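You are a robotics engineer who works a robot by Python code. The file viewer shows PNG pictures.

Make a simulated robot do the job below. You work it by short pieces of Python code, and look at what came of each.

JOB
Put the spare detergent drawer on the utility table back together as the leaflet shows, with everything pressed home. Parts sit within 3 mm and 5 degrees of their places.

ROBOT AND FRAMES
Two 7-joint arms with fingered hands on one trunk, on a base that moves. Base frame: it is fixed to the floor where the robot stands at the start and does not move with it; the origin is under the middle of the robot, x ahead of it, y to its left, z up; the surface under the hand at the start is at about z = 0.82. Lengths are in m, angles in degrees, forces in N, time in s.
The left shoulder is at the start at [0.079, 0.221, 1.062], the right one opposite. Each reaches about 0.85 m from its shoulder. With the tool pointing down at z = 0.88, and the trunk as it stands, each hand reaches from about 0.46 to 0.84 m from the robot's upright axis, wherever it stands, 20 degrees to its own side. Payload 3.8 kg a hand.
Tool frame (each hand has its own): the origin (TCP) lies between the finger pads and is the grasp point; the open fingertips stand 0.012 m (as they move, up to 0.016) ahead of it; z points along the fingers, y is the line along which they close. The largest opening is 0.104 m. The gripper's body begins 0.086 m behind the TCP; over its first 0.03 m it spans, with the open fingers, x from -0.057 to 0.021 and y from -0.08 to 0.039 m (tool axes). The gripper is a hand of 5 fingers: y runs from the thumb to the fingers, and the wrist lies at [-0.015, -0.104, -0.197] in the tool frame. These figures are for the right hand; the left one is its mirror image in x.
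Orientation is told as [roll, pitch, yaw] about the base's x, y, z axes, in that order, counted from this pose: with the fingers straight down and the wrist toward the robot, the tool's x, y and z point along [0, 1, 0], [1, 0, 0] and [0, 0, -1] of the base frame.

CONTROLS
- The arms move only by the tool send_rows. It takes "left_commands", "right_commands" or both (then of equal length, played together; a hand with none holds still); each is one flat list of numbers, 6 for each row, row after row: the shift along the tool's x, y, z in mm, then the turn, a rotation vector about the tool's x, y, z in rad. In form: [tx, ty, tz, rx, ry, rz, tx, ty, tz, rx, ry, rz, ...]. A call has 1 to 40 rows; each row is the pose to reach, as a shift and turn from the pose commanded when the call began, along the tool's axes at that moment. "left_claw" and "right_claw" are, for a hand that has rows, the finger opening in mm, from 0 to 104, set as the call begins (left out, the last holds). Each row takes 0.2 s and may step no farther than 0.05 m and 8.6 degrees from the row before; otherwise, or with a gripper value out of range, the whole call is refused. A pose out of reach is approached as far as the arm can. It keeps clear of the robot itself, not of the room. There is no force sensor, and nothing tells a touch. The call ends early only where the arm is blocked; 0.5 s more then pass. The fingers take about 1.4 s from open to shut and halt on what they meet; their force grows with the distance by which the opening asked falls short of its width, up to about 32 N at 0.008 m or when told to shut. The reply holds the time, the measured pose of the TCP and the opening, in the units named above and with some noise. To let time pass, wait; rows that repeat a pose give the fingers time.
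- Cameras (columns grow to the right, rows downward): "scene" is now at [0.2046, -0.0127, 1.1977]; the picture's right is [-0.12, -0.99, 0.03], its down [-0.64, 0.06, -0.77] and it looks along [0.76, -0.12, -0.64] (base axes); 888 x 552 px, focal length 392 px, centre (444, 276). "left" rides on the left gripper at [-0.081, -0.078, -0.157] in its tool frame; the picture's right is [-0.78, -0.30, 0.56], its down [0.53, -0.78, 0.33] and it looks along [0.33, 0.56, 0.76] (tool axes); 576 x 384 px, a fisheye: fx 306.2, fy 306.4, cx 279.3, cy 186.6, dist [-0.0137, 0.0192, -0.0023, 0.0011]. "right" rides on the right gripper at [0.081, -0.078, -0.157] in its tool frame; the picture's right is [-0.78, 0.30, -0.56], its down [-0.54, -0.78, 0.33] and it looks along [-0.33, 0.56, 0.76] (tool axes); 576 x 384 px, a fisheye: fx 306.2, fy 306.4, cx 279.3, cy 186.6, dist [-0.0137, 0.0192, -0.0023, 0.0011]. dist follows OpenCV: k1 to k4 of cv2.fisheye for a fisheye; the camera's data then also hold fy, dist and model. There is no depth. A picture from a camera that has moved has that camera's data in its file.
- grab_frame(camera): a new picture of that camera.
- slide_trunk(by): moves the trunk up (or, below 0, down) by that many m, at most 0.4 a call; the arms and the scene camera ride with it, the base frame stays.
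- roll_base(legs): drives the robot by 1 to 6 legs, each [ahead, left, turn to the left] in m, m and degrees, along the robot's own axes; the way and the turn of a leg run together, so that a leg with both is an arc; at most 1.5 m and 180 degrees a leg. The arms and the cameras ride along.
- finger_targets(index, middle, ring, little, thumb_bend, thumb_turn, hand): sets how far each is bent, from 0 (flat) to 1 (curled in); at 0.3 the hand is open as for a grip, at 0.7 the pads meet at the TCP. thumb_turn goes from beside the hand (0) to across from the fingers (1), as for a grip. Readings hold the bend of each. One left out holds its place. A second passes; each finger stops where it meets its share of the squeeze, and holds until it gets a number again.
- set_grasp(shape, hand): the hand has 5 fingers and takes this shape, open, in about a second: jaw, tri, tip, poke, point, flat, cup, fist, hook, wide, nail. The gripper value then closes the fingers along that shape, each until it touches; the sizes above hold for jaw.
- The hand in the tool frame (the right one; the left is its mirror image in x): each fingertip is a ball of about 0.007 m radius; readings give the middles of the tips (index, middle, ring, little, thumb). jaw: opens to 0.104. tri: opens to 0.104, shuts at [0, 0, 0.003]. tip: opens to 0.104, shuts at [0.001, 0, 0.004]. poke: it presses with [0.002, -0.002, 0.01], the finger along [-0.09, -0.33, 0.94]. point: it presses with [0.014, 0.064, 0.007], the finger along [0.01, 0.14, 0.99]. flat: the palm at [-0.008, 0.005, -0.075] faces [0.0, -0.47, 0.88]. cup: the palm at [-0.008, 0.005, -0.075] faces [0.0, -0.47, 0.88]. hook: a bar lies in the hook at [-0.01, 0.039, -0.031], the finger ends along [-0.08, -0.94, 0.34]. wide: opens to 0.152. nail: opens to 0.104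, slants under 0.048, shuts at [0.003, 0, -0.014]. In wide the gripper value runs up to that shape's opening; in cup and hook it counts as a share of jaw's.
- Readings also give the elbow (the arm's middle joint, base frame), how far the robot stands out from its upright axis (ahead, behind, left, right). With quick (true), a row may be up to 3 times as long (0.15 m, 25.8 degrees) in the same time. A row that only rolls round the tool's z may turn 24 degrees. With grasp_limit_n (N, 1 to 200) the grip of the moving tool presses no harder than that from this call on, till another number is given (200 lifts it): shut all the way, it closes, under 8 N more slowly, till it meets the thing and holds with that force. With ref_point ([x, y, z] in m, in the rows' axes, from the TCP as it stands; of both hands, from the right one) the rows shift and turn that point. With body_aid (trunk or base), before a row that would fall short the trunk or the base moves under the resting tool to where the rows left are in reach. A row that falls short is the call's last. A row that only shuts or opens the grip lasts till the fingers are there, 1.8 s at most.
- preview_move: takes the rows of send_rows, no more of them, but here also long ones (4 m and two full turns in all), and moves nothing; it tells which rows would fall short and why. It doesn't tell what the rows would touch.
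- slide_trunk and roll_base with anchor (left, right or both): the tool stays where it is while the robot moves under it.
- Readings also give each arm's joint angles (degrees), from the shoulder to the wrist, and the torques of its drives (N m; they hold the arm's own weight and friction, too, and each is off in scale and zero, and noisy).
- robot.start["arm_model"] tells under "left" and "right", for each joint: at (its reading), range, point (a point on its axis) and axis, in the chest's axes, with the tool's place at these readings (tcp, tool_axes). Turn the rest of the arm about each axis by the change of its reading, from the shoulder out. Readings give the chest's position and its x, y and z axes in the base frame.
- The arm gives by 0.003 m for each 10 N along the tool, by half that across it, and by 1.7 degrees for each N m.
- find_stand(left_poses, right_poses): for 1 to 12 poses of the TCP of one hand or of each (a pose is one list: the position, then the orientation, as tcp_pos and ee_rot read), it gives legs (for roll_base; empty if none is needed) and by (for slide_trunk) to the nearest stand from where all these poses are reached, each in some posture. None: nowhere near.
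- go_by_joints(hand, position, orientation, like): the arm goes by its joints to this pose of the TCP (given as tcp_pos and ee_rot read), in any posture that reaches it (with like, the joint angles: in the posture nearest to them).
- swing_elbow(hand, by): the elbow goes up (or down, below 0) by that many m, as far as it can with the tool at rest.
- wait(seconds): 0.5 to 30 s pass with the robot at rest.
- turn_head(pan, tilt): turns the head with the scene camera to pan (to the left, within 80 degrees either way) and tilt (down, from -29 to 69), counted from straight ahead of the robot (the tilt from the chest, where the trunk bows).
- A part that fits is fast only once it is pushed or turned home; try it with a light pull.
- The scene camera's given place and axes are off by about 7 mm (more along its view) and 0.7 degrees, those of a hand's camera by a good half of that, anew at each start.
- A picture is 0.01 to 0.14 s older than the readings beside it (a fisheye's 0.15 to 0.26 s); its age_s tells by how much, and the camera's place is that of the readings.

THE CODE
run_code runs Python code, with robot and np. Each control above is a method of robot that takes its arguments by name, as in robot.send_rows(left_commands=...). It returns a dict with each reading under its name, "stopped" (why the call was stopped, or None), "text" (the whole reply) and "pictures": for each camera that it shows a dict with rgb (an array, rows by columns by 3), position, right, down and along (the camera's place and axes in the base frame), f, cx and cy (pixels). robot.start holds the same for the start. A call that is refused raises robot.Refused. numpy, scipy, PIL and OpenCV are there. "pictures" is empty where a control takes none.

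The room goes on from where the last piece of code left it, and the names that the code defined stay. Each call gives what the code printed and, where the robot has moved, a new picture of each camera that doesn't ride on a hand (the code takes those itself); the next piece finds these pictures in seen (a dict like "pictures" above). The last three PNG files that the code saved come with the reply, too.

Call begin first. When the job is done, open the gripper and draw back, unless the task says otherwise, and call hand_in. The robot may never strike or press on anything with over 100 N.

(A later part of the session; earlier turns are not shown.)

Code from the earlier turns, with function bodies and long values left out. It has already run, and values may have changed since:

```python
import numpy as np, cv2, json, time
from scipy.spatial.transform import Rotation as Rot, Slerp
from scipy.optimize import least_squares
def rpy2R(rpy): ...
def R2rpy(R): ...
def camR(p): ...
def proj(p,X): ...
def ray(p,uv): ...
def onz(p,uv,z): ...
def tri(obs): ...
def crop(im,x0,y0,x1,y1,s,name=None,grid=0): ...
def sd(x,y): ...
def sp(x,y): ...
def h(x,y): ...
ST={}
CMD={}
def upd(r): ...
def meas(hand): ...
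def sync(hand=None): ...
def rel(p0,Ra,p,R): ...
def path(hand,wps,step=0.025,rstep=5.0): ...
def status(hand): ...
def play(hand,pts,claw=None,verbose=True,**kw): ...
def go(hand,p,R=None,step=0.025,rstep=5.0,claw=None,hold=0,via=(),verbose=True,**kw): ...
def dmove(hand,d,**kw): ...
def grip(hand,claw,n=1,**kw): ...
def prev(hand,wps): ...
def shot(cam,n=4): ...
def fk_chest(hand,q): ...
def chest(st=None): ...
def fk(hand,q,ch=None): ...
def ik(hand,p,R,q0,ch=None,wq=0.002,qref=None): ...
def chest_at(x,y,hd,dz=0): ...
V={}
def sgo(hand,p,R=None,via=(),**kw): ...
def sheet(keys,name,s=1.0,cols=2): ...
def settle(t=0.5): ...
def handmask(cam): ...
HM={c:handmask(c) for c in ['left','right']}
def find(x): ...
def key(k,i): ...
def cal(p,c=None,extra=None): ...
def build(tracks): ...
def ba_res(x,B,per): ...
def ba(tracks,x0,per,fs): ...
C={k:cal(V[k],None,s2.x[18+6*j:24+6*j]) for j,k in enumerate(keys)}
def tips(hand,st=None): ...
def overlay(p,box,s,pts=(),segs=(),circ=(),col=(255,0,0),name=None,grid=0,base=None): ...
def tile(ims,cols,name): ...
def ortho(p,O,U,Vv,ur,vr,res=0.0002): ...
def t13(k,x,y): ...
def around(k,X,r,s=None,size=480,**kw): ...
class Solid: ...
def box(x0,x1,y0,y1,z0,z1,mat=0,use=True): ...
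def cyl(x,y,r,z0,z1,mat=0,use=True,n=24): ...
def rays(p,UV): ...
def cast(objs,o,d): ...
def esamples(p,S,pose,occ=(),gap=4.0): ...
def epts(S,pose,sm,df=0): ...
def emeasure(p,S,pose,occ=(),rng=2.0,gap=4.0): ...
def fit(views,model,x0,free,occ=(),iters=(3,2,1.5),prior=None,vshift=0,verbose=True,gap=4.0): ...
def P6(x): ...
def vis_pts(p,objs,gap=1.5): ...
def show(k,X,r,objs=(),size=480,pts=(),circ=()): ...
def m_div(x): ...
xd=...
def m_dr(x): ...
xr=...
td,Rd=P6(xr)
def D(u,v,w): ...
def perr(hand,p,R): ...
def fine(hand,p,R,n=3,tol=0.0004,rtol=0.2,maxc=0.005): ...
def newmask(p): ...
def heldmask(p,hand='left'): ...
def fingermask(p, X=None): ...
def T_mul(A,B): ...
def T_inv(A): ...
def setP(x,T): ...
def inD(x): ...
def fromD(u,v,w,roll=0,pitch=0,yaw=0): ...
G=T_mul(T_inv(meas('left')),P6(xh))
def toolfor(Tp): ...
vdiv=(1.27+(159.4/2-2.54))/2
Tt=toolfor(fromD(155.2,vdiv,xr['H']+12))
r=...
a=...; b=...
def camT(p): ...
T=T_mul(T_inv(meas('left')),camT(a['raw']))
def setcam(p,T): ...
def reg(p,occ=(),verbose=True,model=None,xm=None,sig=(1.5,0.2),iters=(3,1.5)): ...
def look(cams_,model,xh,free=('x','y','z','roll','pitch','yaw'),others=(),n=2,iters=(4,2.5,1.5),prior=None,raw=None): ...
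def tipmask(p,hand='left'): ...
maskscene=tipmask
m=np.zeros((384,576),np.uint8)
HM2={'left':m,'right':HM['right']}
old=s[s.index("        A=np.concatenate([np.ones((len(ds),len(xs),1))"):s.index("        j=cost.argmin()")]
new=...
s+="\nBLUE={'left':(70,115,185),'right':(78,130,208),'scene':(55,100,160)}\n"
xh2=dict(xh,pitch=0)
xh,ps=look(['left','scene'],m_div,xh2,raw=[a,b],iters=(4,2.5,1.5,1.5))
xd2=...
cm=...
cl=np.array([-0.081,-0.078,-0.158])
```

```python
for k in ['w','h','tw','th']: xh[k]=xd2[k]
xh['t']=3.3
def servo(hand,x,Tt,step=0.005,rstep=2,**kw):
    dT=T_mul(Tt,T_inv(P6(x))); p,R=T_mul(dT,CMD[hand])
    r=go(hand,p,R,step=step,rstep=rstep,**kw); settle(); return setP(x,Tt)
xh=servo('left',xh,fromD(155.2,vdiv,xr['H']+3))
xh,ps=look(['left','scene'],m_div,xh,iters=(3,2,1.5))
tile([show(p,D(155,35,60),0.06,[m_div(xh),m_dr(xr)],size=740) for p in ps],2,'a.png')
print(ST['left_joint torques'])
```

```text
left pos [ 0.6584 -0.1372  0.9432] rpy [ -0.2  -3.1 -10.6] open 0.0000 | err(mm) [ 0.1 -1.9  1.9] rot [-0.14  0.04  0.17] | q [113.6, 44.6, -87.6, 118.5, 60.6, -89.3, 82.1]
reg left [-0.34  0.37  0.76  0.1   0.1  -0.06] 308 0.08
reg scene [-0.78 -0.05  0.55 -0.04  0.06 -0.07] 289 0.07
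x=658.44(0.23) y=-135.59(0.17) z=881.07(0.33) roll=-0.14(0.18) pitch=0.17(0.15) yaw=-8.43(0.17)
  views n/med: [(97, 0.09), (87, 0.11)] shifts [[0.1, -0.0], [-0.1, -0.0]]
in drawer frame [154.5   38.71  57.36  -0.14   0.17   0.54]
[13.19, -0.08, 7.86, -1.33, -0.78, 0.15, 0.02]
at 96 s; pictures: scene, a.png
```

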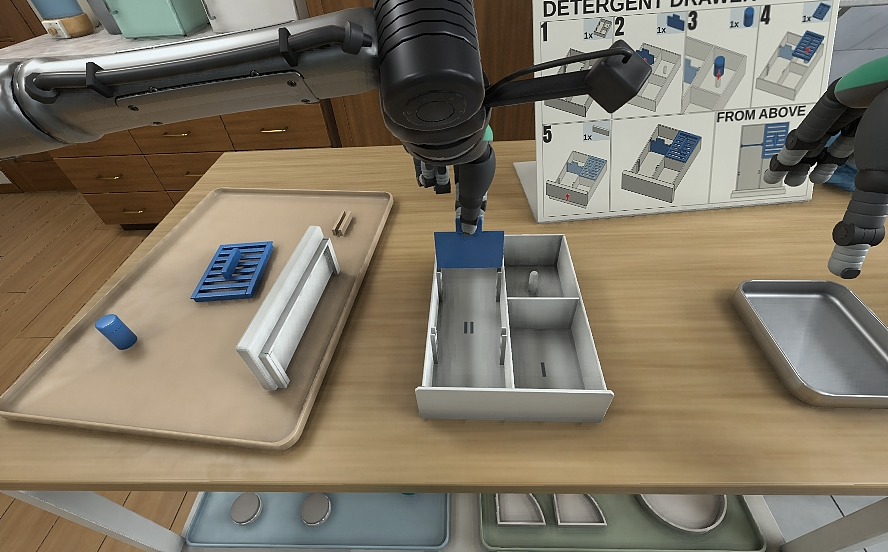

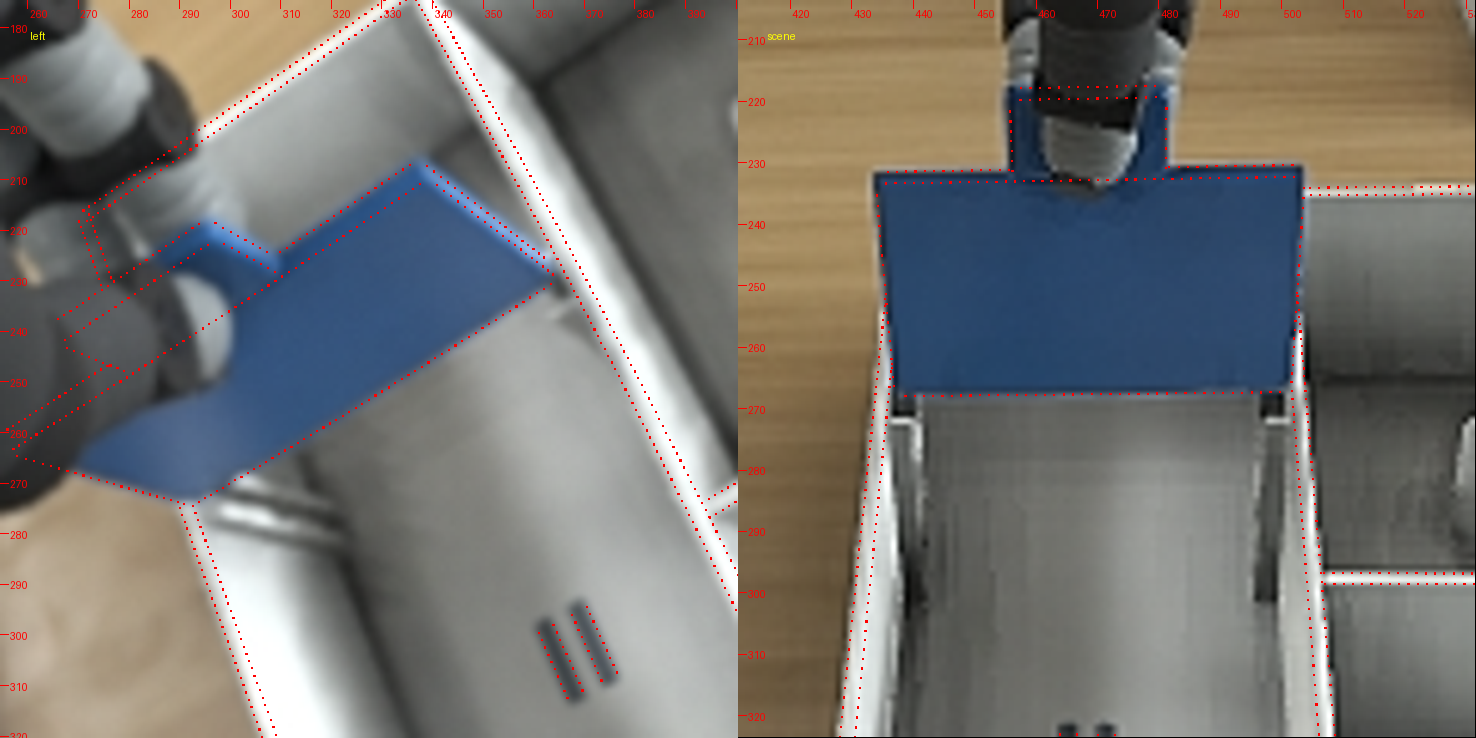

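```python
def jac(hand):
    p,R,pts,axs=fk(hand,ST[hand+'_joint angles'])
    return np.r_[np.cross(axs,p-pts).T,axs.T]
def tq(hand,n=2):
    o=[]
    for i in range(n): settle(); o.append(ST[hand+'_joint torques'])
    return np.mean(o,0)
def force(hand,t0,t1=None):
    t1=np.array(ST[hand+'_joint torques']) if t1 is None else t1
    J=jac(hand)[:3]; w=np.array([1,1,1,1,3,3,3.])
    return np.round(np.linalg.lstsq(J.T*w[:,None],(t1-t0)*w,rcond=None)[0],1)  # force that the hand exerts
xh=servo('left',xh,fromD(155.1,vdiv,xr['H']+1.5,0,0,0.2),step=0.002)
t0=tq('left',1)
xh=servo('left',xh,fromD(155.1,vdiv,xr['H']-8,0,0,0.2),step=0.002)
print('F',force('left',t0))
xh,ps=look(['left','scene'],m_div,xh,iters=(3,2,1.5))
tile([show(p,D(155,35,60),0.06,[m_div(xh),m_dr(xr)],size=740) for p in ps],2,'a.png')
```

```text
left pos [ 0.6584 -0.1353  0.9396] rpy [ -0.2  -2.9 -11.1] open 0.0000 | err(mm) [-0.4 -0.3  0.6] rot [-0.22  0.42  0.02] | q [113.3, 45.0, -87.7, 118.7, 60.4, -88.8, 81.7]
left pos [ 0.6589 -0.1362  0.9315] rpy [ -0.2  -3.2 -11. ] open 0.0000 | err(mm) [ 0.1 -1.2  2. ] rot [-0.27  0.13  0.12] | q [112.3, 45.1, -88.2, 119.1, 59.2, -88.3, 82.3]
F [-0.3  0.2  0.2]
reg left [-0.35  0.66  0.73  0.08  0.14 -0.09] 319 0.09
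reg scene [-0.74  0.12  0.58 -0.02  0.06 -0.06] 306 0.08
x=658.68(0.25) y=-134.94(0.18) z=869.22(0.35) roll=0.12(0.21) pitch=0.13(0.18) yaw=-8.64(0.19)
  views n/med: [(86, 0.12), (78, 0.13)] shifts [[0.1, 0.0], [-0.1, -0.0]]
in drawer frame [154.64  39.38  45.5    0.12   0.13   0.32]
at 100 s; pictures: scene, a.png
```

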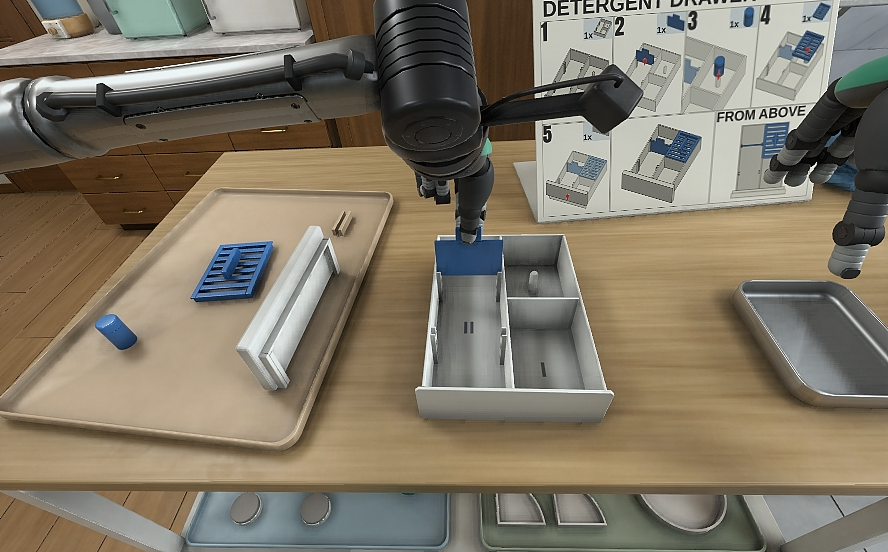

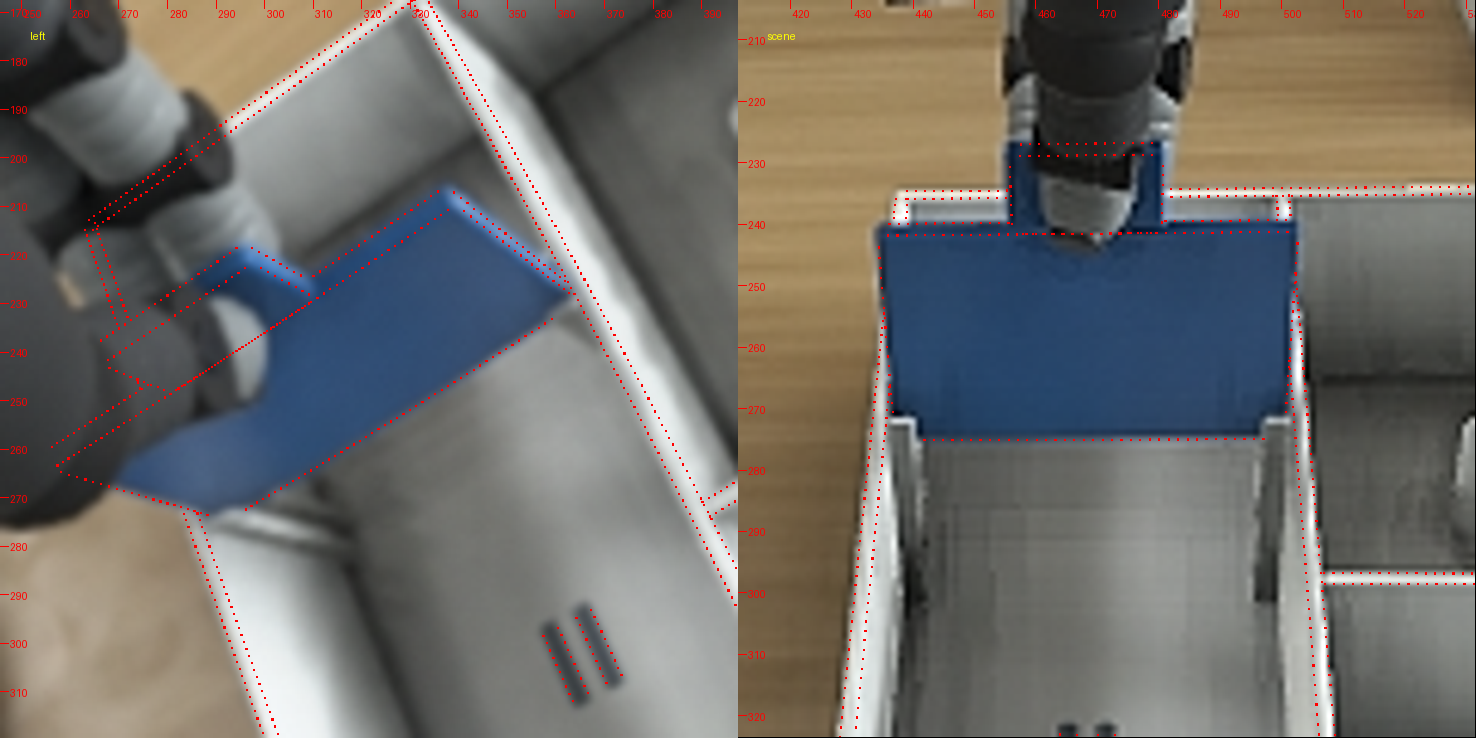

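```python
def press(hand,steps,t0,fmax=15,d=(0,0,-1)):
    tot=0
    for s in steps:
        r=dmove(hand,np.array(d)*s/1000,step=0.002,verbose=False); tot+=s; settle()
        f=force(hand,t0); p,R=meas(hand)
        print('down %.1f z %.1f lag %s F %s tips z %s'%(tot,p[2]*1000,np.round((p-CMD[hand][0])*1000,1),f,np.array(ST[hand+'_fingertips'])[[0,1,4],2]*1000))
        if r['stopped'] or np.linalg.norm(f)>fmax: break
    return tot
dmove('left',Rd@np.array([0.0003,0,-0.002]),verbose=False)
tot=2+press('left',[8,8,8,6,4,3,2],t0,fmax=8)
xh['z']-=tot
xh,ps=look(['left','scene'],m_div,xh,iters=(3,2,1.5))
tile([show(p,D(155,35,40),0.06,[m_div(xh),m_dr(xr)],size=740) for p in ps],2,'a.png')
```

```text
down 8.0 z 919.5 lag [ 0.1  1.1 -0. ] F [-0.9  0.4  0.7] tips z [2.3 4.2 2.7]
down 16.0 z 911.0 lag [ 0.9 -3.  -0.5] F [0.1 0.  0.4] tips z [3.1 4.2 2.6]
down 24.0 z 904.3 lag [-2.  -1.8  0.8] F [-0.6  0.8  0.8] tips z [3.1 4.2 2.6]
down 30.0 z 899.3 lag [ 0.6 -1.6  1.8] F [0.2 0.5 0.3] tips z [3.1 4.2 2.6]
down 34.0 z 895.4 lag [-0.7 -0.9  1.9] F [-0.6  0.3  0.7] tips z [3.1 4.2 2.6]
down 37.0 z 891.4 lag [ 0.2 -1.5  0.9] F [-1.5  0.6  0.5] tips z [3.1 4.2 2.6]
down 39.0 z 890.1 lag [-0.1 -1.5  1.6] F [-0.9  0.3  0.4] tips z [3.1 4.2 2.6]
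reg left [-0.28 -0.22 -1.49 -0.43 -0.14 -0.69] 338 0.12
reg scene [ 3.73  0.32  0.22 -0.04 -0.45 -0.77] 321 0.1
x=659.14(0.79) y=-138.02(0.67) z=827.03(0.71) roll=-2.43(0.59) pitch=-0.21(0.70) yaw=-10.60(0.49)
  views n/med: [(41, 0.13), (41, 0.09)] shifts [[-0.0, -0.0], [-0.0, 0.0]]
in drawer frame [155.57  36.41   3.31  -2.43  -0.21  -1.63]
at 110 s; pictures: scene, a.png
```

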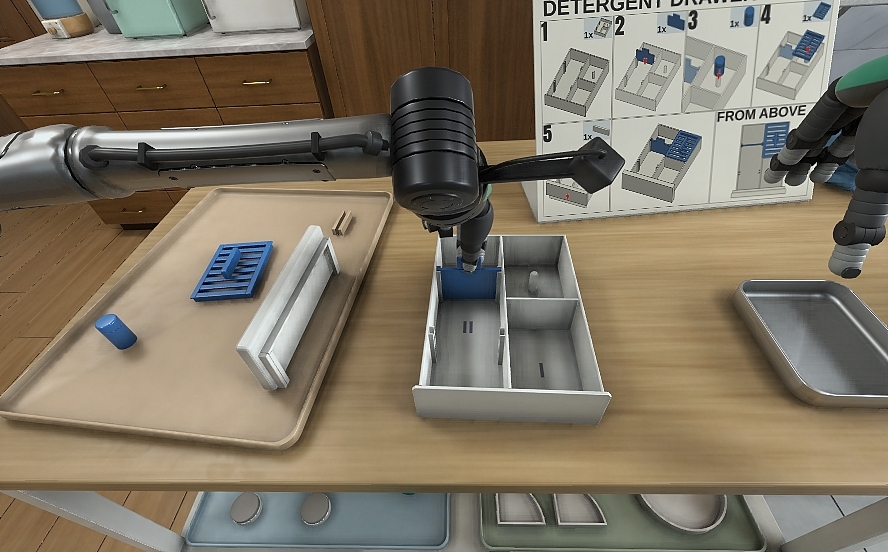

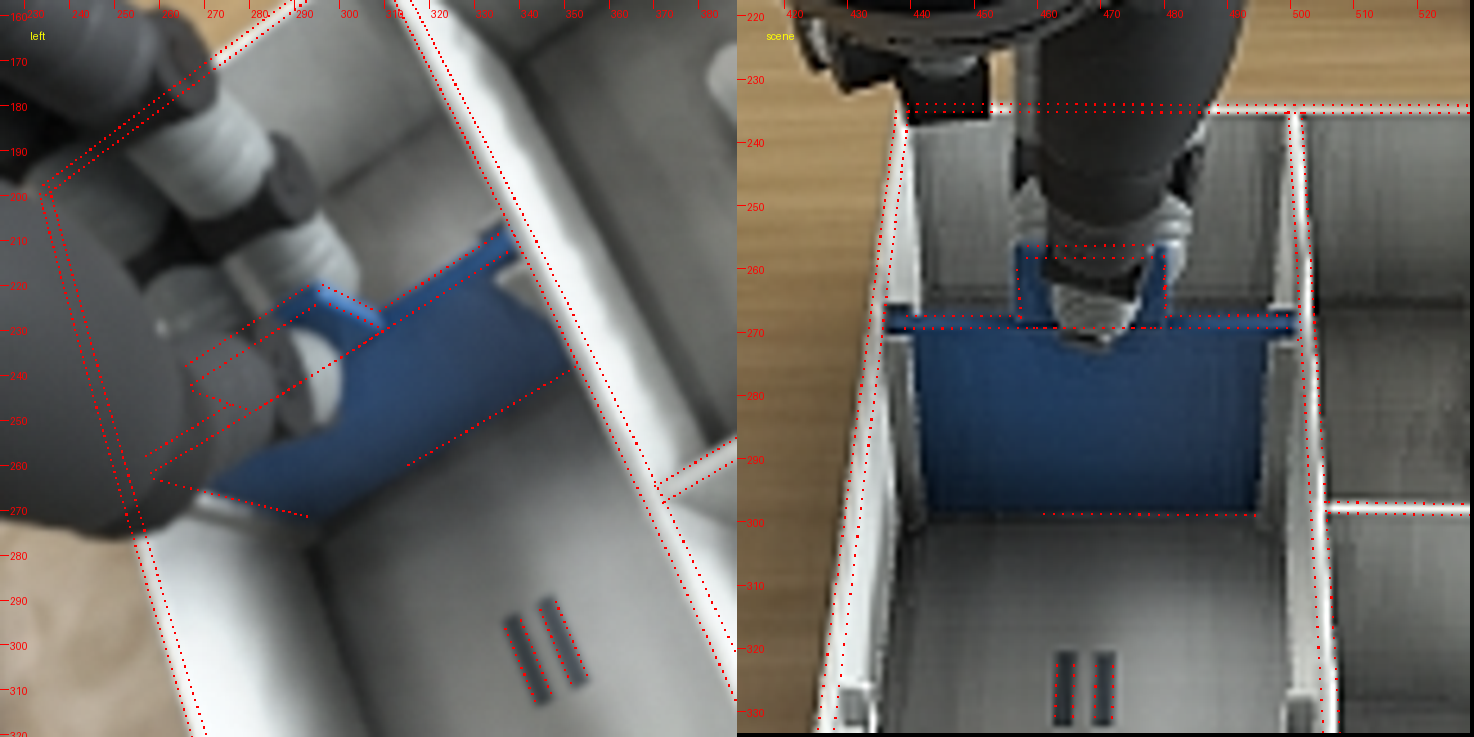

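```python
tot=press('left',[2,2,2,1.5,1.5,1.5,1.5],t0,fmax=20)
a=cal(shot('left',2)); b=cal(shot('scene',2)); a['mask']=HM2['left']; b['mask']=tipmask(b)
def refit_drawer(ps,occ=()):
    global xr,td,Rd
    xr=fit(ps,m_dr,xr,['x','y','yaw'],occ=occ,iters=(5,3,1.5),vshift=0.7,gap=7); td,Rd=P6(xr)
refit_drawer([a,b])
xh=setP(xh,fromD(155.2,vdiv,3))
xh,ps=look(['left','scene'],m_div,xh,iters=(3,2,1.5),raw=[a,b],prior={'roll':0.5,'pitch':0.5})
tile([show(p,D(155,35,40),0.06,[m_div(xh),m_dr(xr)],size=740) for p in ps],2,'a.png')
```

```text
down 2.0 z 887.4 lag [-1.4 -1.7  0.9] F [-1.  -0.  -0.7] tips z [3.2 3.8 2.9]
down 4.0 z 887.2 lag [-1.3 -1.7  2.7] F [-0.8 -0.  -3.7] tips z [3.2 3.8 2.9]
down 6.0 z 886.9 lag [-1.1 -1.9  4.4] F [-0.9 -0.4 -7.4] tips z [3.2 3.8 2.9]
down 7.5 z 887.3 lag [-0.6 -1.3  6.3] F [ -0.9  -0.9 -10.5] tips z [3.2 3.7 2.9]
down 9.0 z 887.3 lag [-0.6 -1.1  7.8] F [ -0.7   0.6 -10.5] tips z [3.2 3.7 2.9]
down 10.5 z 887.1 lag [-0.5 -1.4  9.1] F [ -0.8  -1.2 -13.7] tips z [3.2 3.7 2.9]
down 12.0 z 887.0 lag [-0.5 -1.2 10.5] F [ -0.7   0.2 -15.1] tips z [3.2 3.7 2.9]
x=499.80(0.10) y=-147.83(0.17) yaw=-9.73(0.03)
  views n/med: [(288, 0.14), (262, 0.14)] shifts [[0.4, 0.7], [0.1, 0.3]]
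reg left [-1.15  0.05 -0.11  0.11  0.22 -0.08] 335 0.11
reg scene [-0.22 -0.08  0.8  -0.01  0.02 -0.15] 316 0.09
x=659.56(0.88) y=-135.80(0.59) z=825.74(0.92) roll=-0.10(0.48) pitch=-0.09(0.49) yaw=-9.64(0.65)
  views n/med: [(34, 0.14), (31, 0.1)] shifts [[-0.0, -0.0], [-0.0, 0.0]]
in drawer frame [155.43  38.88   2.02  -0.1   -0.09   0.09]
at 117 s; pictures: scene, a.png
```

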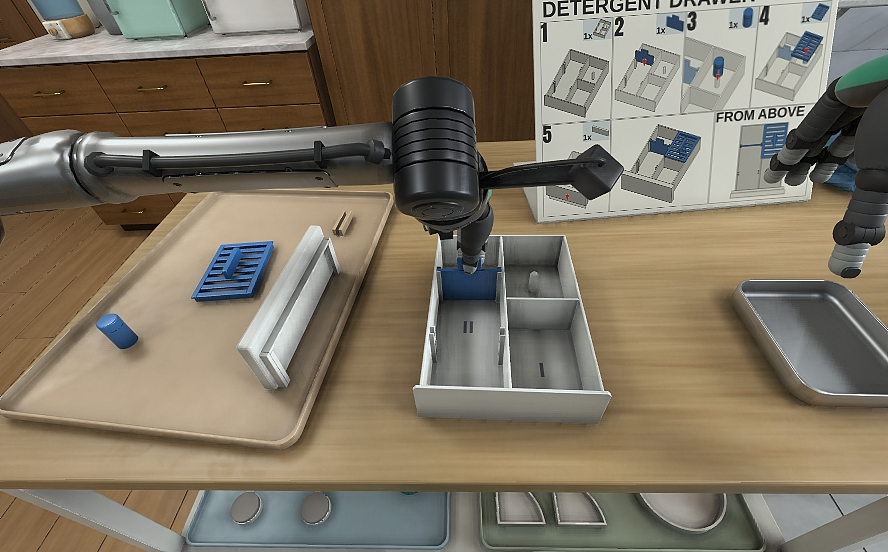

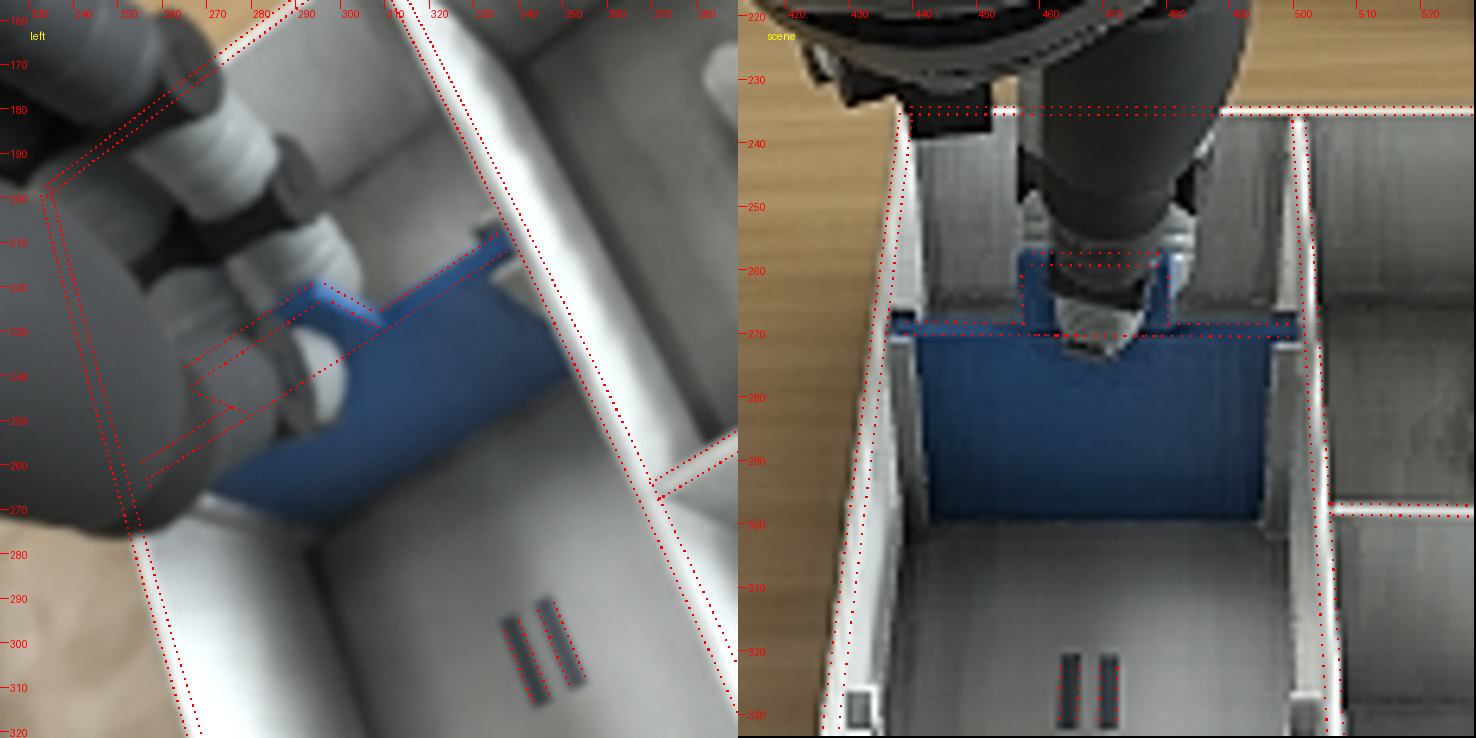

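```python
press('left',[5,4,2,2],t0,fmax=30,d=(0,0,1))
a=cal(shot('left',2)); b=cal(shot('scene',2)); a['mask']=HM2['left']; b['mask']=tipmask(b)
xt=fit([a,b],m_dr,xr,['x','y','z','roll','pitch','yaw'],iters=(5,3,1.5),vshift=0.7,gap=7)
xh2=fit([a,b],m_div,dict(xh,z=xh['z']+2),['x','y','z'],occ=[m_dr(xt)],iters=(4,2,1.5),vshift=0.7,gap=2.5)
print(T_mul(T_inv(P6(xt)),P6(xh2))[0]*1000)
tile([show(p,D(155,35,40),0.06,[m_div(xh),m_dr(xr)],size=740) for p in [a,b]],2,'a.png')
```

```text
down 5.0 z 887.4 lag [-0.8 -1.   5.9] F [-0.7  0.9 -8.5] tips z [3.2 3.7 2.9]
down 9.0 z 887.8 lag [-0.1 -0.8  2.3] F [-0.4  1.4 -1.6] tips z [3.2 3.7 2.9]
down 11.0 z 888.3 lag [ 0.7 -1.7  0.8] F [-0.2  0.4  0.4] tips z [3.2 3.7 2.9]
down 13.0 z 888.9 lag [ 1.  -0.5 -0.6] F [-0.1  0.7  0.8] tips z [3.2 3.7 2.9]
x=499.65(0.29) y=-147.22(0.30) z=823.22(0.13) roll=0.22(0.08) pitch=0.01(0.07) yaw=-9.75(0.05)
  views n/med: [(288, 0.13), (264, 0.12)] shifts [[-0.8, -0.4], [0.6, -0.3]]
x=655.72(1.18) y=-136.50(0.56) z=832.55(1.61)
  views n/med: [(35, 0.2), (46, 0.17)] shifts [[-0.6, -0.4], [0.6, 1.2]]
[151.9983  37.0395   9.1982]
at 122 s; pictures: scene, a.png
```

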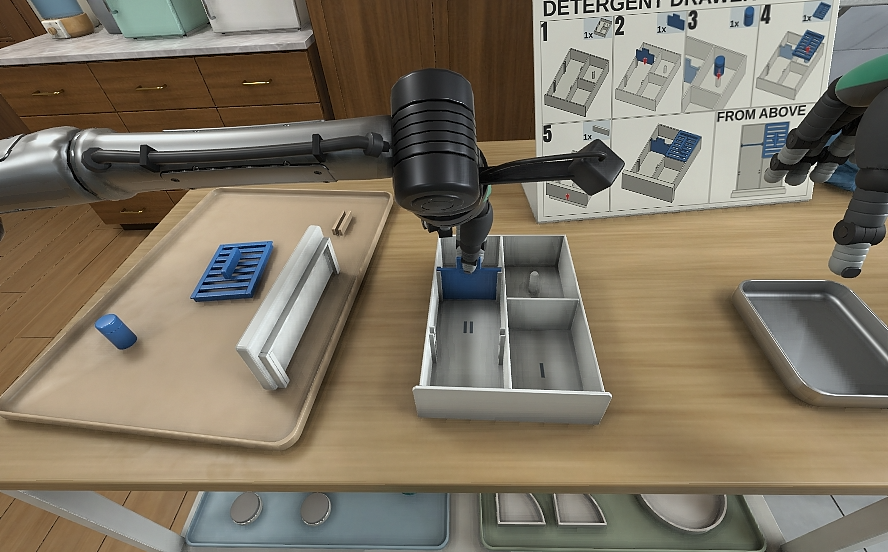

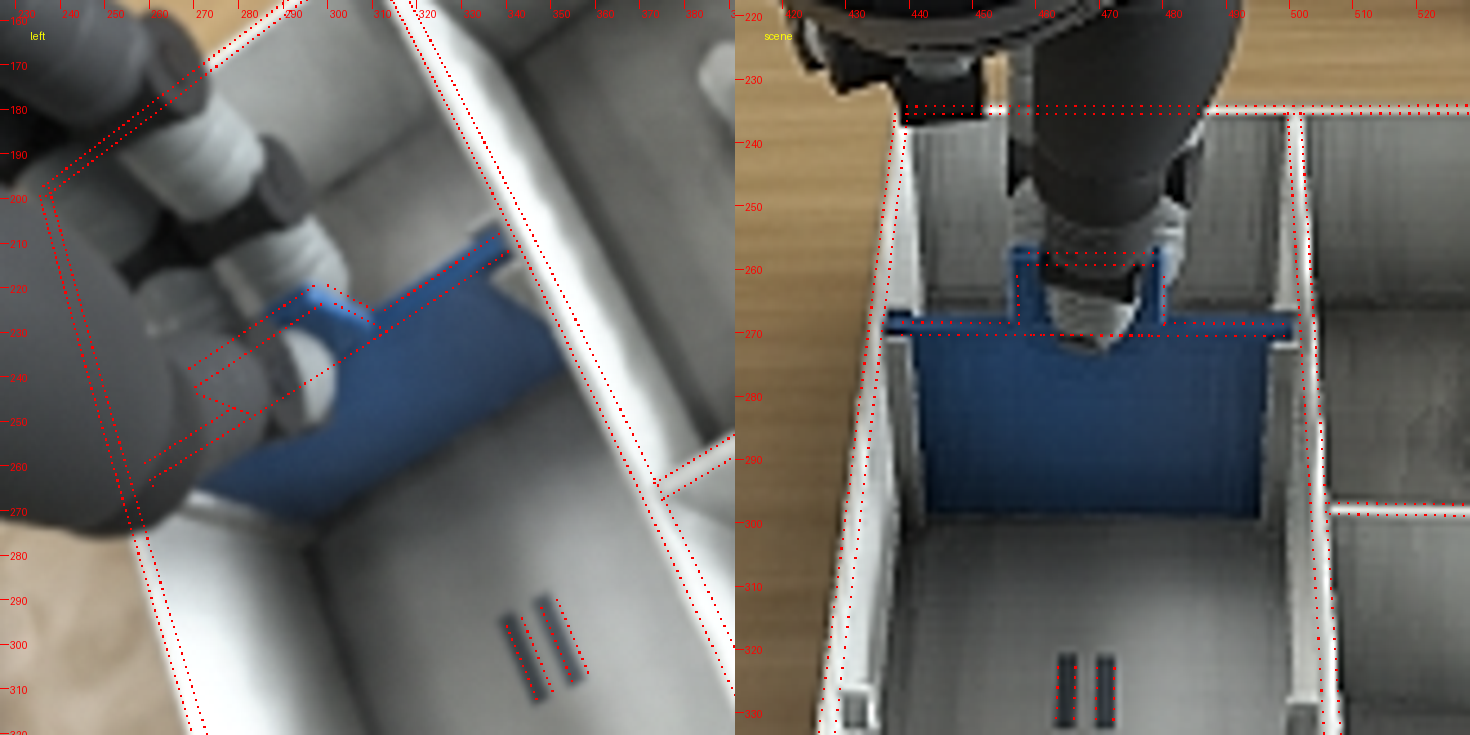

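```python
press('left',[3],t0,fmax=30,d=(0,0,1))
a=cal(shot('left',2)); b=cal(shot('scene',2)); a['mask']=HM2['left']; b['mask']=tipmask(b)
xt=fit([a,b],m_dr,xr,['x','y','z','roll','pitch','yaw'],iters=(5,3,1.5),vshift=0.7,gap=7)
tile([show(p,D(155,35,40),0.06,[m_div(xh),m_dr(xr)],size=740) for p in [a,b]],2,'a.png')
```

```text
down 3.0 z 892.4 lag [-0.9 -1.  -0.1] F [-0.7  0.7  0.4] tips z [3.2 3.7 2.9]
x=500.05(0.29) y=-147.74(0.30) z=823.76(0.13) roll=0.19(0.08) pitch=-0.02(0.07) yaw=-9.83(0.04)
  views n/med: [(286, 0.14), (268, 0.11)] shifts [[-0.6, -0.6], [0.0, 0.4]]
at 123 s; pictures: scene, a.png
```

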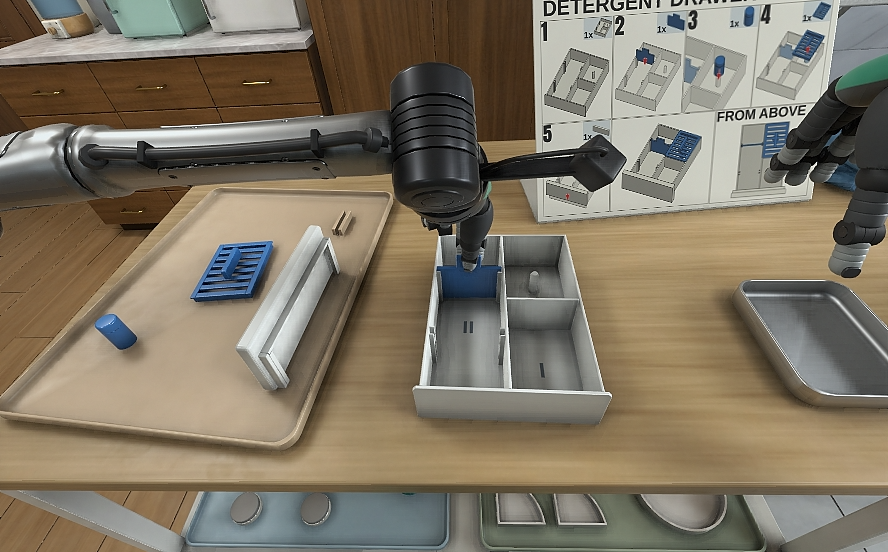

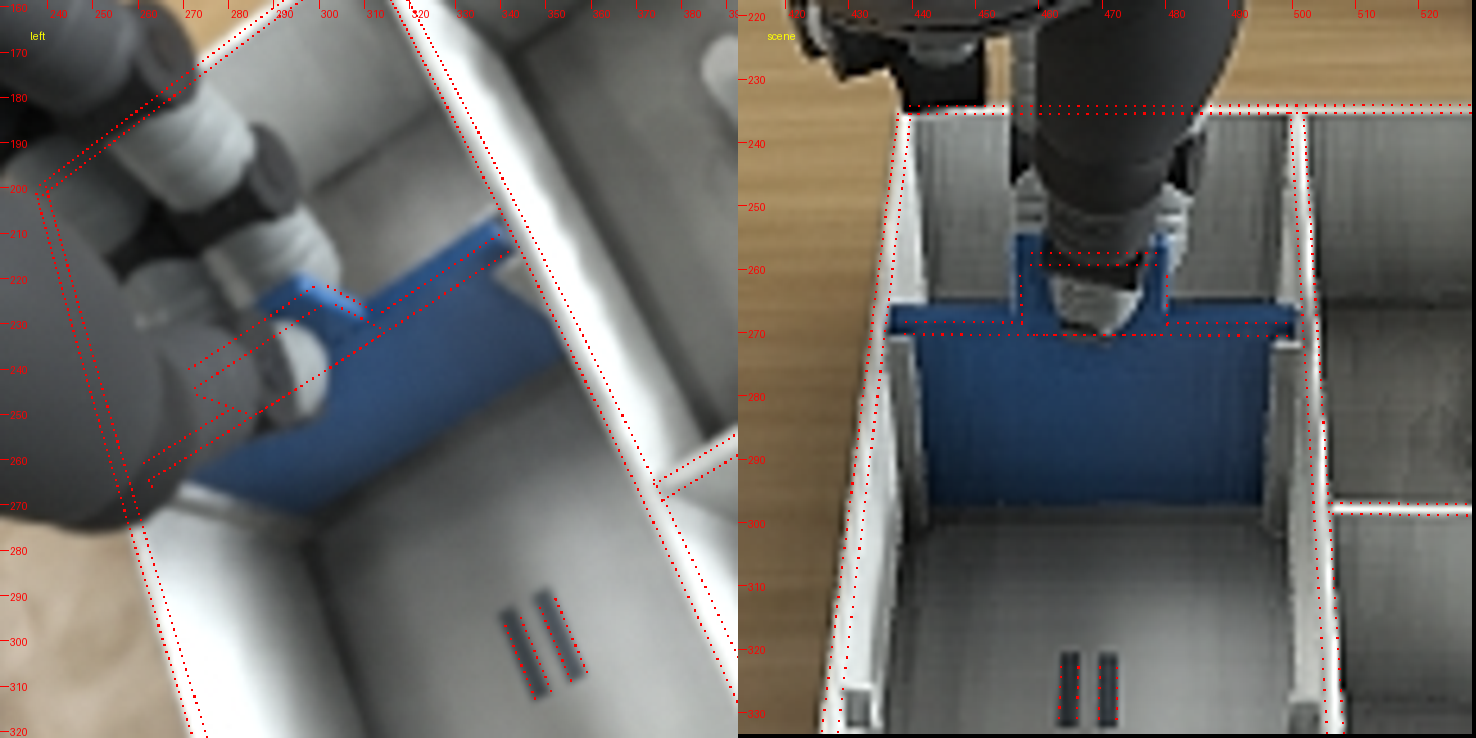

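```python
press('left',[4,4,4,3,2,2],t0,fmax=25)
a1=cal(shot('scene',2))
press('left',[7,5],t0,fmax=40,d=(0,0,1))
grip('left',25); settle()
dmove('left',[0,0,0.04],step=0.01); settle()
a=cal(shot('left',2)); b=cal(shot('scene',2))
tile([show(p,D(155,35,40),0.06,[m_div(xh),m_dr(xr)],size=490) for p in [a1,b,a]],3,'a.png')
```

```text
down 4.0 z 888.5 lag [-0.2 -0.9 -0. ] F [-0.9  1.1  0.7] tips z [3.2 3.7 2.9]
down 8.0 z 888.1 lag [-0.9 -1.7  3.6] F [-0.7  0.2 -3.6] tips z [3.2 3.7 2.9]
down 12.0 z 887.8 lag [-1.2 -0.8  7.3] F [ -1.5   1.6 -10.1] tips z [3.2 3.9 2.9]
down 15.0 z 887.7 lag [-0.9 -0.9 10.2] F [ -1.    1.3 -13.4] tips z [3.2 3.9 2.9]
down 17.0 z 887.6 lag [ 0.2 -0.2 12.1] F [ -0.7  -2.1 -18.6] tips z [3.3 3.2 2.9]
down 19.0 z 887.4 lag [ 0.2 -0.2 13.9] F [ -0.4  -2.5 -22.3] tips z [3.3 3.2 2.9]
down 7.0 z 887.9 lag [ 0.3 -0.5  7.4] F [ -0.2  -3.1 -12.3] tips z [3.8 3.2 2.9]
down 12.0 z 887.7 lag [-0.  -1.4  2.2] F [-0.3 -0.5 -3.7] tips z [3.7 3.2 2.9]
left pos [ 0.6583 -0.1355  0.8851] rpy [  0.4  -3.1 -11.2] open 0.0241 | err(mm) [-0.8 -0.4 -0.4] rot [ 0.33  0.11 -0.05] | q [108.1, 45.0, -92.2, 119.8, 52.9, -85.2, 85.2]
left pos [ 0.6585 -0.1342  0.926 ] rpy [  0.4  -3.1 -11.2] open 0.0241 | err(mm) [-0.6  0.9  0.5] rot [ 0.33  0.11 -0.05] | q [111.0, 45.1, -88.2, 119.2, 57.8, -88.3, 82.2]
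at 137 s; pictures: scene, a.png
```

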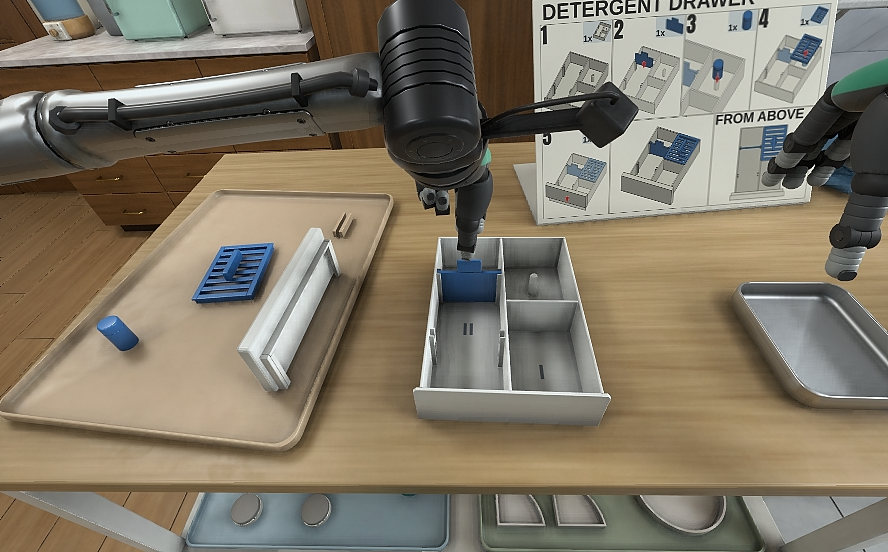

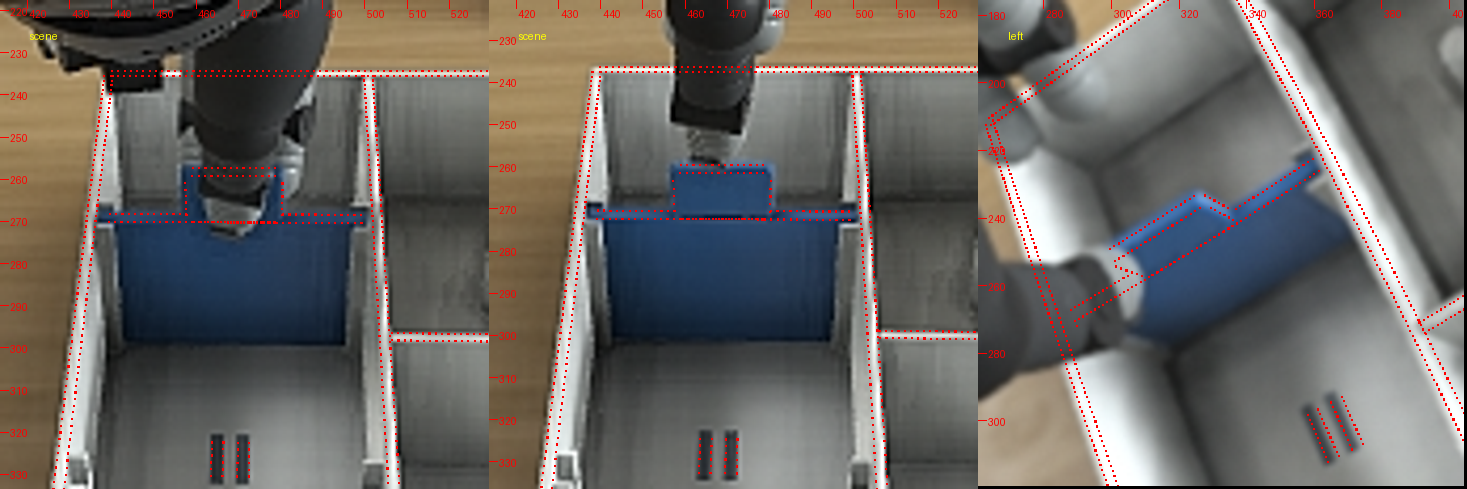

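```python
xdiv=setP(xh,fromD(155.2,vdiv,2.2))
def divider(): return m_div(setP(xdiv,fromD(155.2,vdiv,2.2)))
def m_cap(x): return [cyl(0,0,x['r'],0,x['h'],1)],P6(x)
X,res=tri([(C[k],np.array(uv)) for k,uv in [('l1',(308,247)),('l2',(368.7,297)),('l3',(488.5,298)),('s_c',(264,281.5)),('s_a',(150.5,280.5))]]); print(X,res)
xc=dict(x=X[0]*1000,y=X[1]*1000,z=826,h=X[2]*1000-826,r=10.5,yaw=0,roll=0,pitch=0)
vs=['l1','l2','l3','s_c','s_a','l0','s_d']
xc=fit([C[k] for k in vs],m_cap,xc,['x','y','z','h','r'],vshift=0.5,gap=3,iters=(3,2,1.5))
tile([show(k,[0.648,0.274,0.85],0.035,[m_cap(xc)],size=400) for k in vs[:6]],3,'cap.png')
pk=np.array([xc['x'],xc['y'],xc['z']+xc['h']-8+3.5])/1000; Rk=rpy2R([0,0,-45])
r=sgo('left',pk+[0,0,0.04],Rk,via=[([0.66,-0.125,0.98],None),([0.66,0.25,0.98],Rk)],claw=45)
upd(robot.turn_head(pan=45,tilt=33)); settle()
a=cal(shot('left',2)); b=cal(shot('scene',2)); a['mask']=tipmask(a); b['mask']=tipmask(b)
x1=fit([a],m_cap,xc,['x','y'],gap=3); x2=fit([b],m_cap,xc,['x','y'],gap=3)
tile([show(p,pk,0.06,[m_cap(xc)],size=700,circ=[(x,0.007) for x in tips('left')]) for p in (a,b)],2,'a.png')
```

```text
[0.6522 0.2774 0.867 ] [array([-0.4,  0.6]), array([-0.3, -0.8]), array([0.5, 0.2]), array([ 0.5, -0.2]), array([-0.1,  0.3])]
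x=652.35(0.27) y=277.74(0.28) z=826.16(0.51) h=39.69(0.24) r=10.68(0.05)
  views n/med: [(44, 0.14), (40, 0.14), (32, 0.16), (49, 0.11), (52, 0.08), (44, 0.08), (54, 0.09)] shifts [[-0.0, -0.5], [0.2, 0.7], [0.1, -0.3], [-0.1, -0.1], [0.1, -0.2], [-0.0, -0.0], [0.2, 0.1]]
left pos [0.6526 0.2761 0.9014] rpy [  0.   -0.1 -45.1] open 0.0419 | err(mm) [ 0.3 -1.6  0. ] rot [-0.07 -0.07 -0.1 ] | q [115.0, 115.4, -91.1, 112.2, 107.1, -67.5, -30.7]
x=651.90(0.14) y=277.67(0.12)
  views n/med: [(46, 0.25)]  
x=651.89(0.26) y=277.28(0.26)
  views n/med: [(48, 0.1)]
at 144 s; pictures: scene, cap.png, a.png
```

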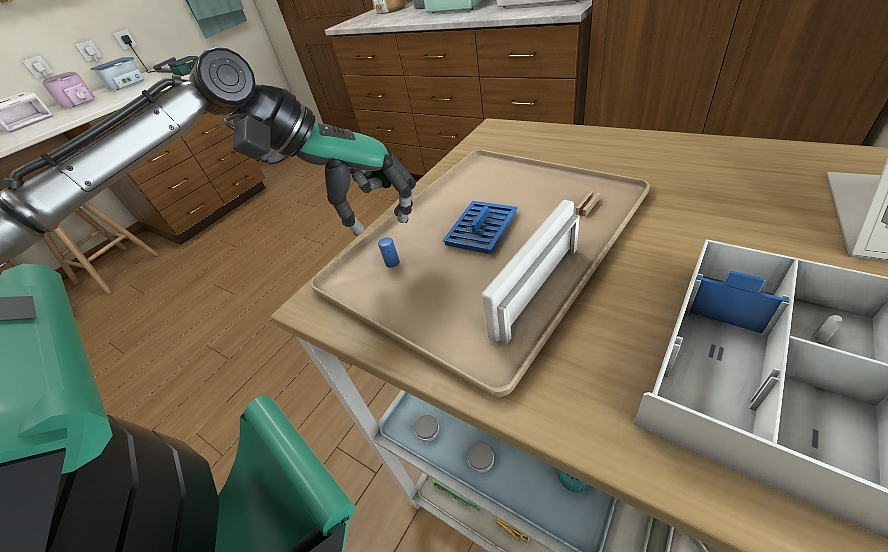

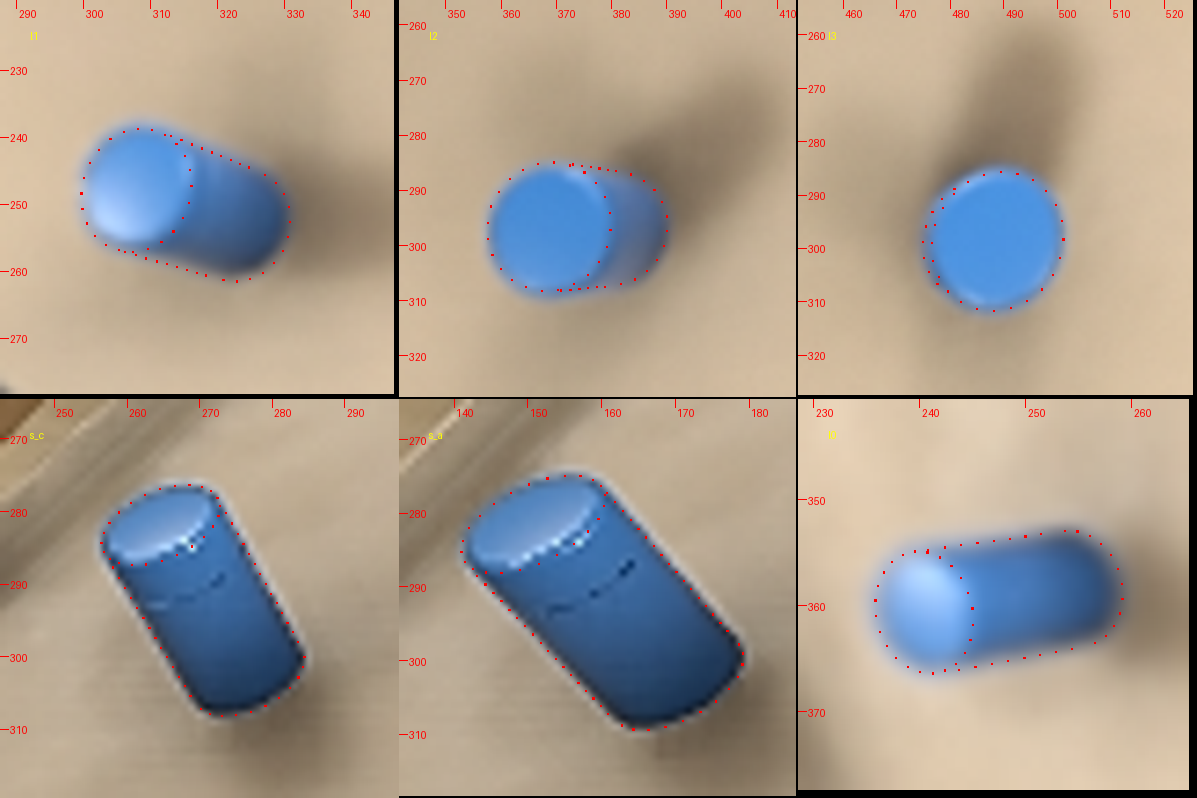

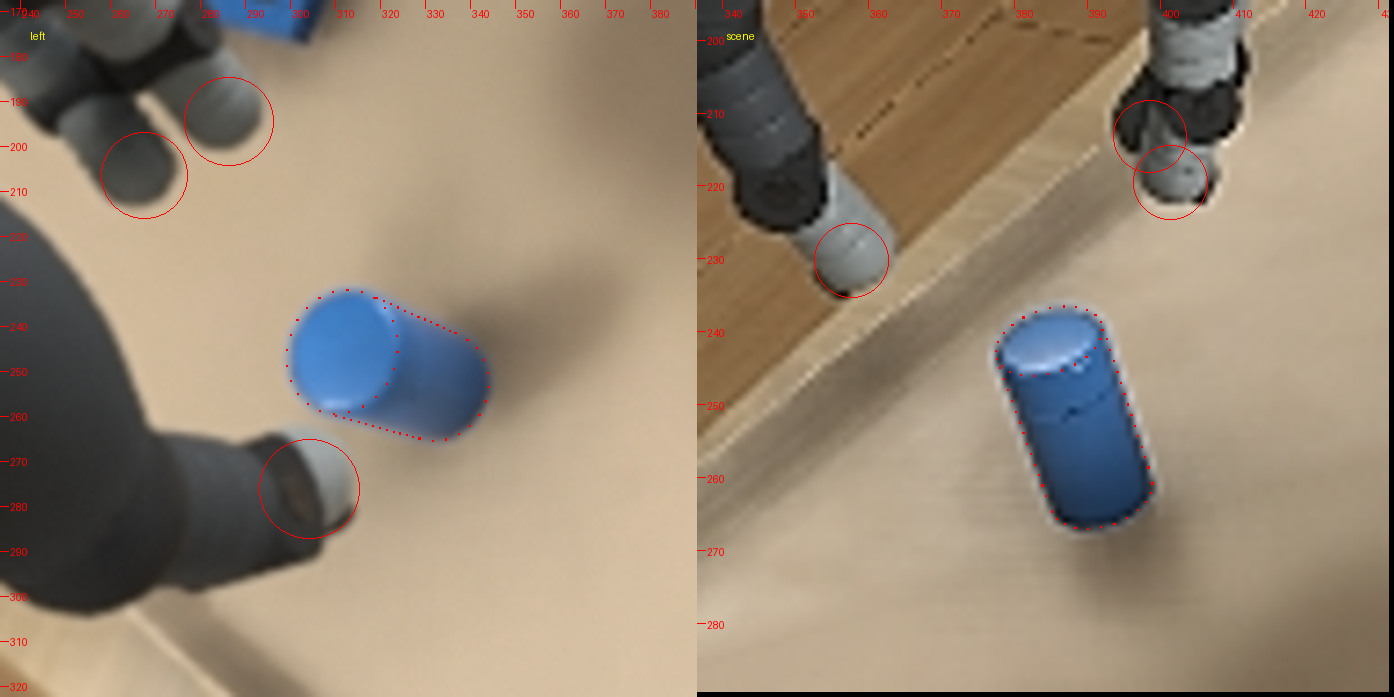

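```python
dmove('left',np.array([0,0.0005,-0.0405])-Rk[:,1]*0.0012,step=0.008); settle()
grip('left',28); settle(); print(ST['left_fingertips'])
grip('left',0,n=3,grasp_limit_n=18); settle(1.0)
print(ST['left_opening'],ST['left_fingertips'])
a0=cal(shot('left',1)); b0=cal(shot('scene',1))
dmove('left',[0,0,0.01],step=0.004);dmove('left',[0,0,0.02],step=0.008); settle()
a=cal(shot('left',2)); b=cal(shot('scene',2)); a['mask']=tipmask(a); b['mask']=tipmask(b)
xh=fit([a,b],m_cap,dict(xc,z=xc['z']+30),['x','y','z','roll','pitch'],gap=2.5,iters=(4,3,2,1.5),vshift=0.7)
tile([show(p,pk,0.05,[m_cap(xc)],size=600) for p in (a0,b0)]+[show(p,pk+[0,0,0.02],0.05,[m_cap(xh)],size=600) for p in (a,b)],2,'a.png')
```

```text
left pos [0.653  0.2788 0.8615] rpy [  0.   -0.1 -45.1] open 0.0419 | err(mm) [ 1.5 -0.3  0.6] rot [-0.07 -0.07 -0.1 ] | q [113.4, 116.5, -95.8, 112.3, 106.8, -61.9, -33.8]
left pos [0.6529 0.2788 0.8617] rpy [  0.   -0.1 -45.1] open 0.0281 | err(mm) [ 1.4 -0.3  0.8] rot [-0.07 -0.07 -0.1 ] | q [113.4, 116.5, -95.7, 112.3, 106.8, -61.9, -33.8]
[[-0.0075, 0.0214, 0.0041], [0.0093, 0.0216, 0.0038], [0.0248, -0.0072, -0.054], [0.0366, -0.0082, -0.0614], [0.0006, -0.0206, 0.0031]]
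left pos [0.6528 0.2786 0.8618] rpy [  0.   -0.1 -45.1] open 0.0156 | err(mm) [ 1.3 -0.5  0.9] rot [-0.07 -0.07 -0.1 ] | q [113.4, 116.5, -95.7, 112.3, 106.8, -61.9, -33.8]
0.0152 [[-0.0089, 0.0154, 0.0037], [0.0094, 0.013, 0.0046], [0.0252, -0.0051, -0.0653], [0.0367, -0.0062, -0.0701], [-0.0016, -0.0142, 0.0025]]
left pos [0.6513 0.2789 0.8731] rpy [  0.   -0.1 -45.1] open 0.0153 | err(mm) [-0.2 -0.2  2.2] rot [-0.07 -0.07 -0.1 ] | q [113.5, 116.6, -93.9, 112.7, 107.0, -63.5, -32.9]
left pos [0.6535 0.2786 0.8925] rpy [  0.   -0.1 -45.1] open 0.0154 | err(mm) [ 2.  -0.5  1.6] rot [-0.07 -0.07 -0.1 ] | q [113.7, 115.9, -90.9, 112.1, 107.7, -66.3, -31.7]
x=654.30(0.86) y=277.96(0.53) z=854.84(1.31) roll=1.66(0.56) pitch=3.33(0.55)
  views n/med: [(27, 0.1), (31, 0.11)] shifts [[0.1, -0.1], [-0.2, -0.2]]
at 153 s; pictures: scene, a.png
```

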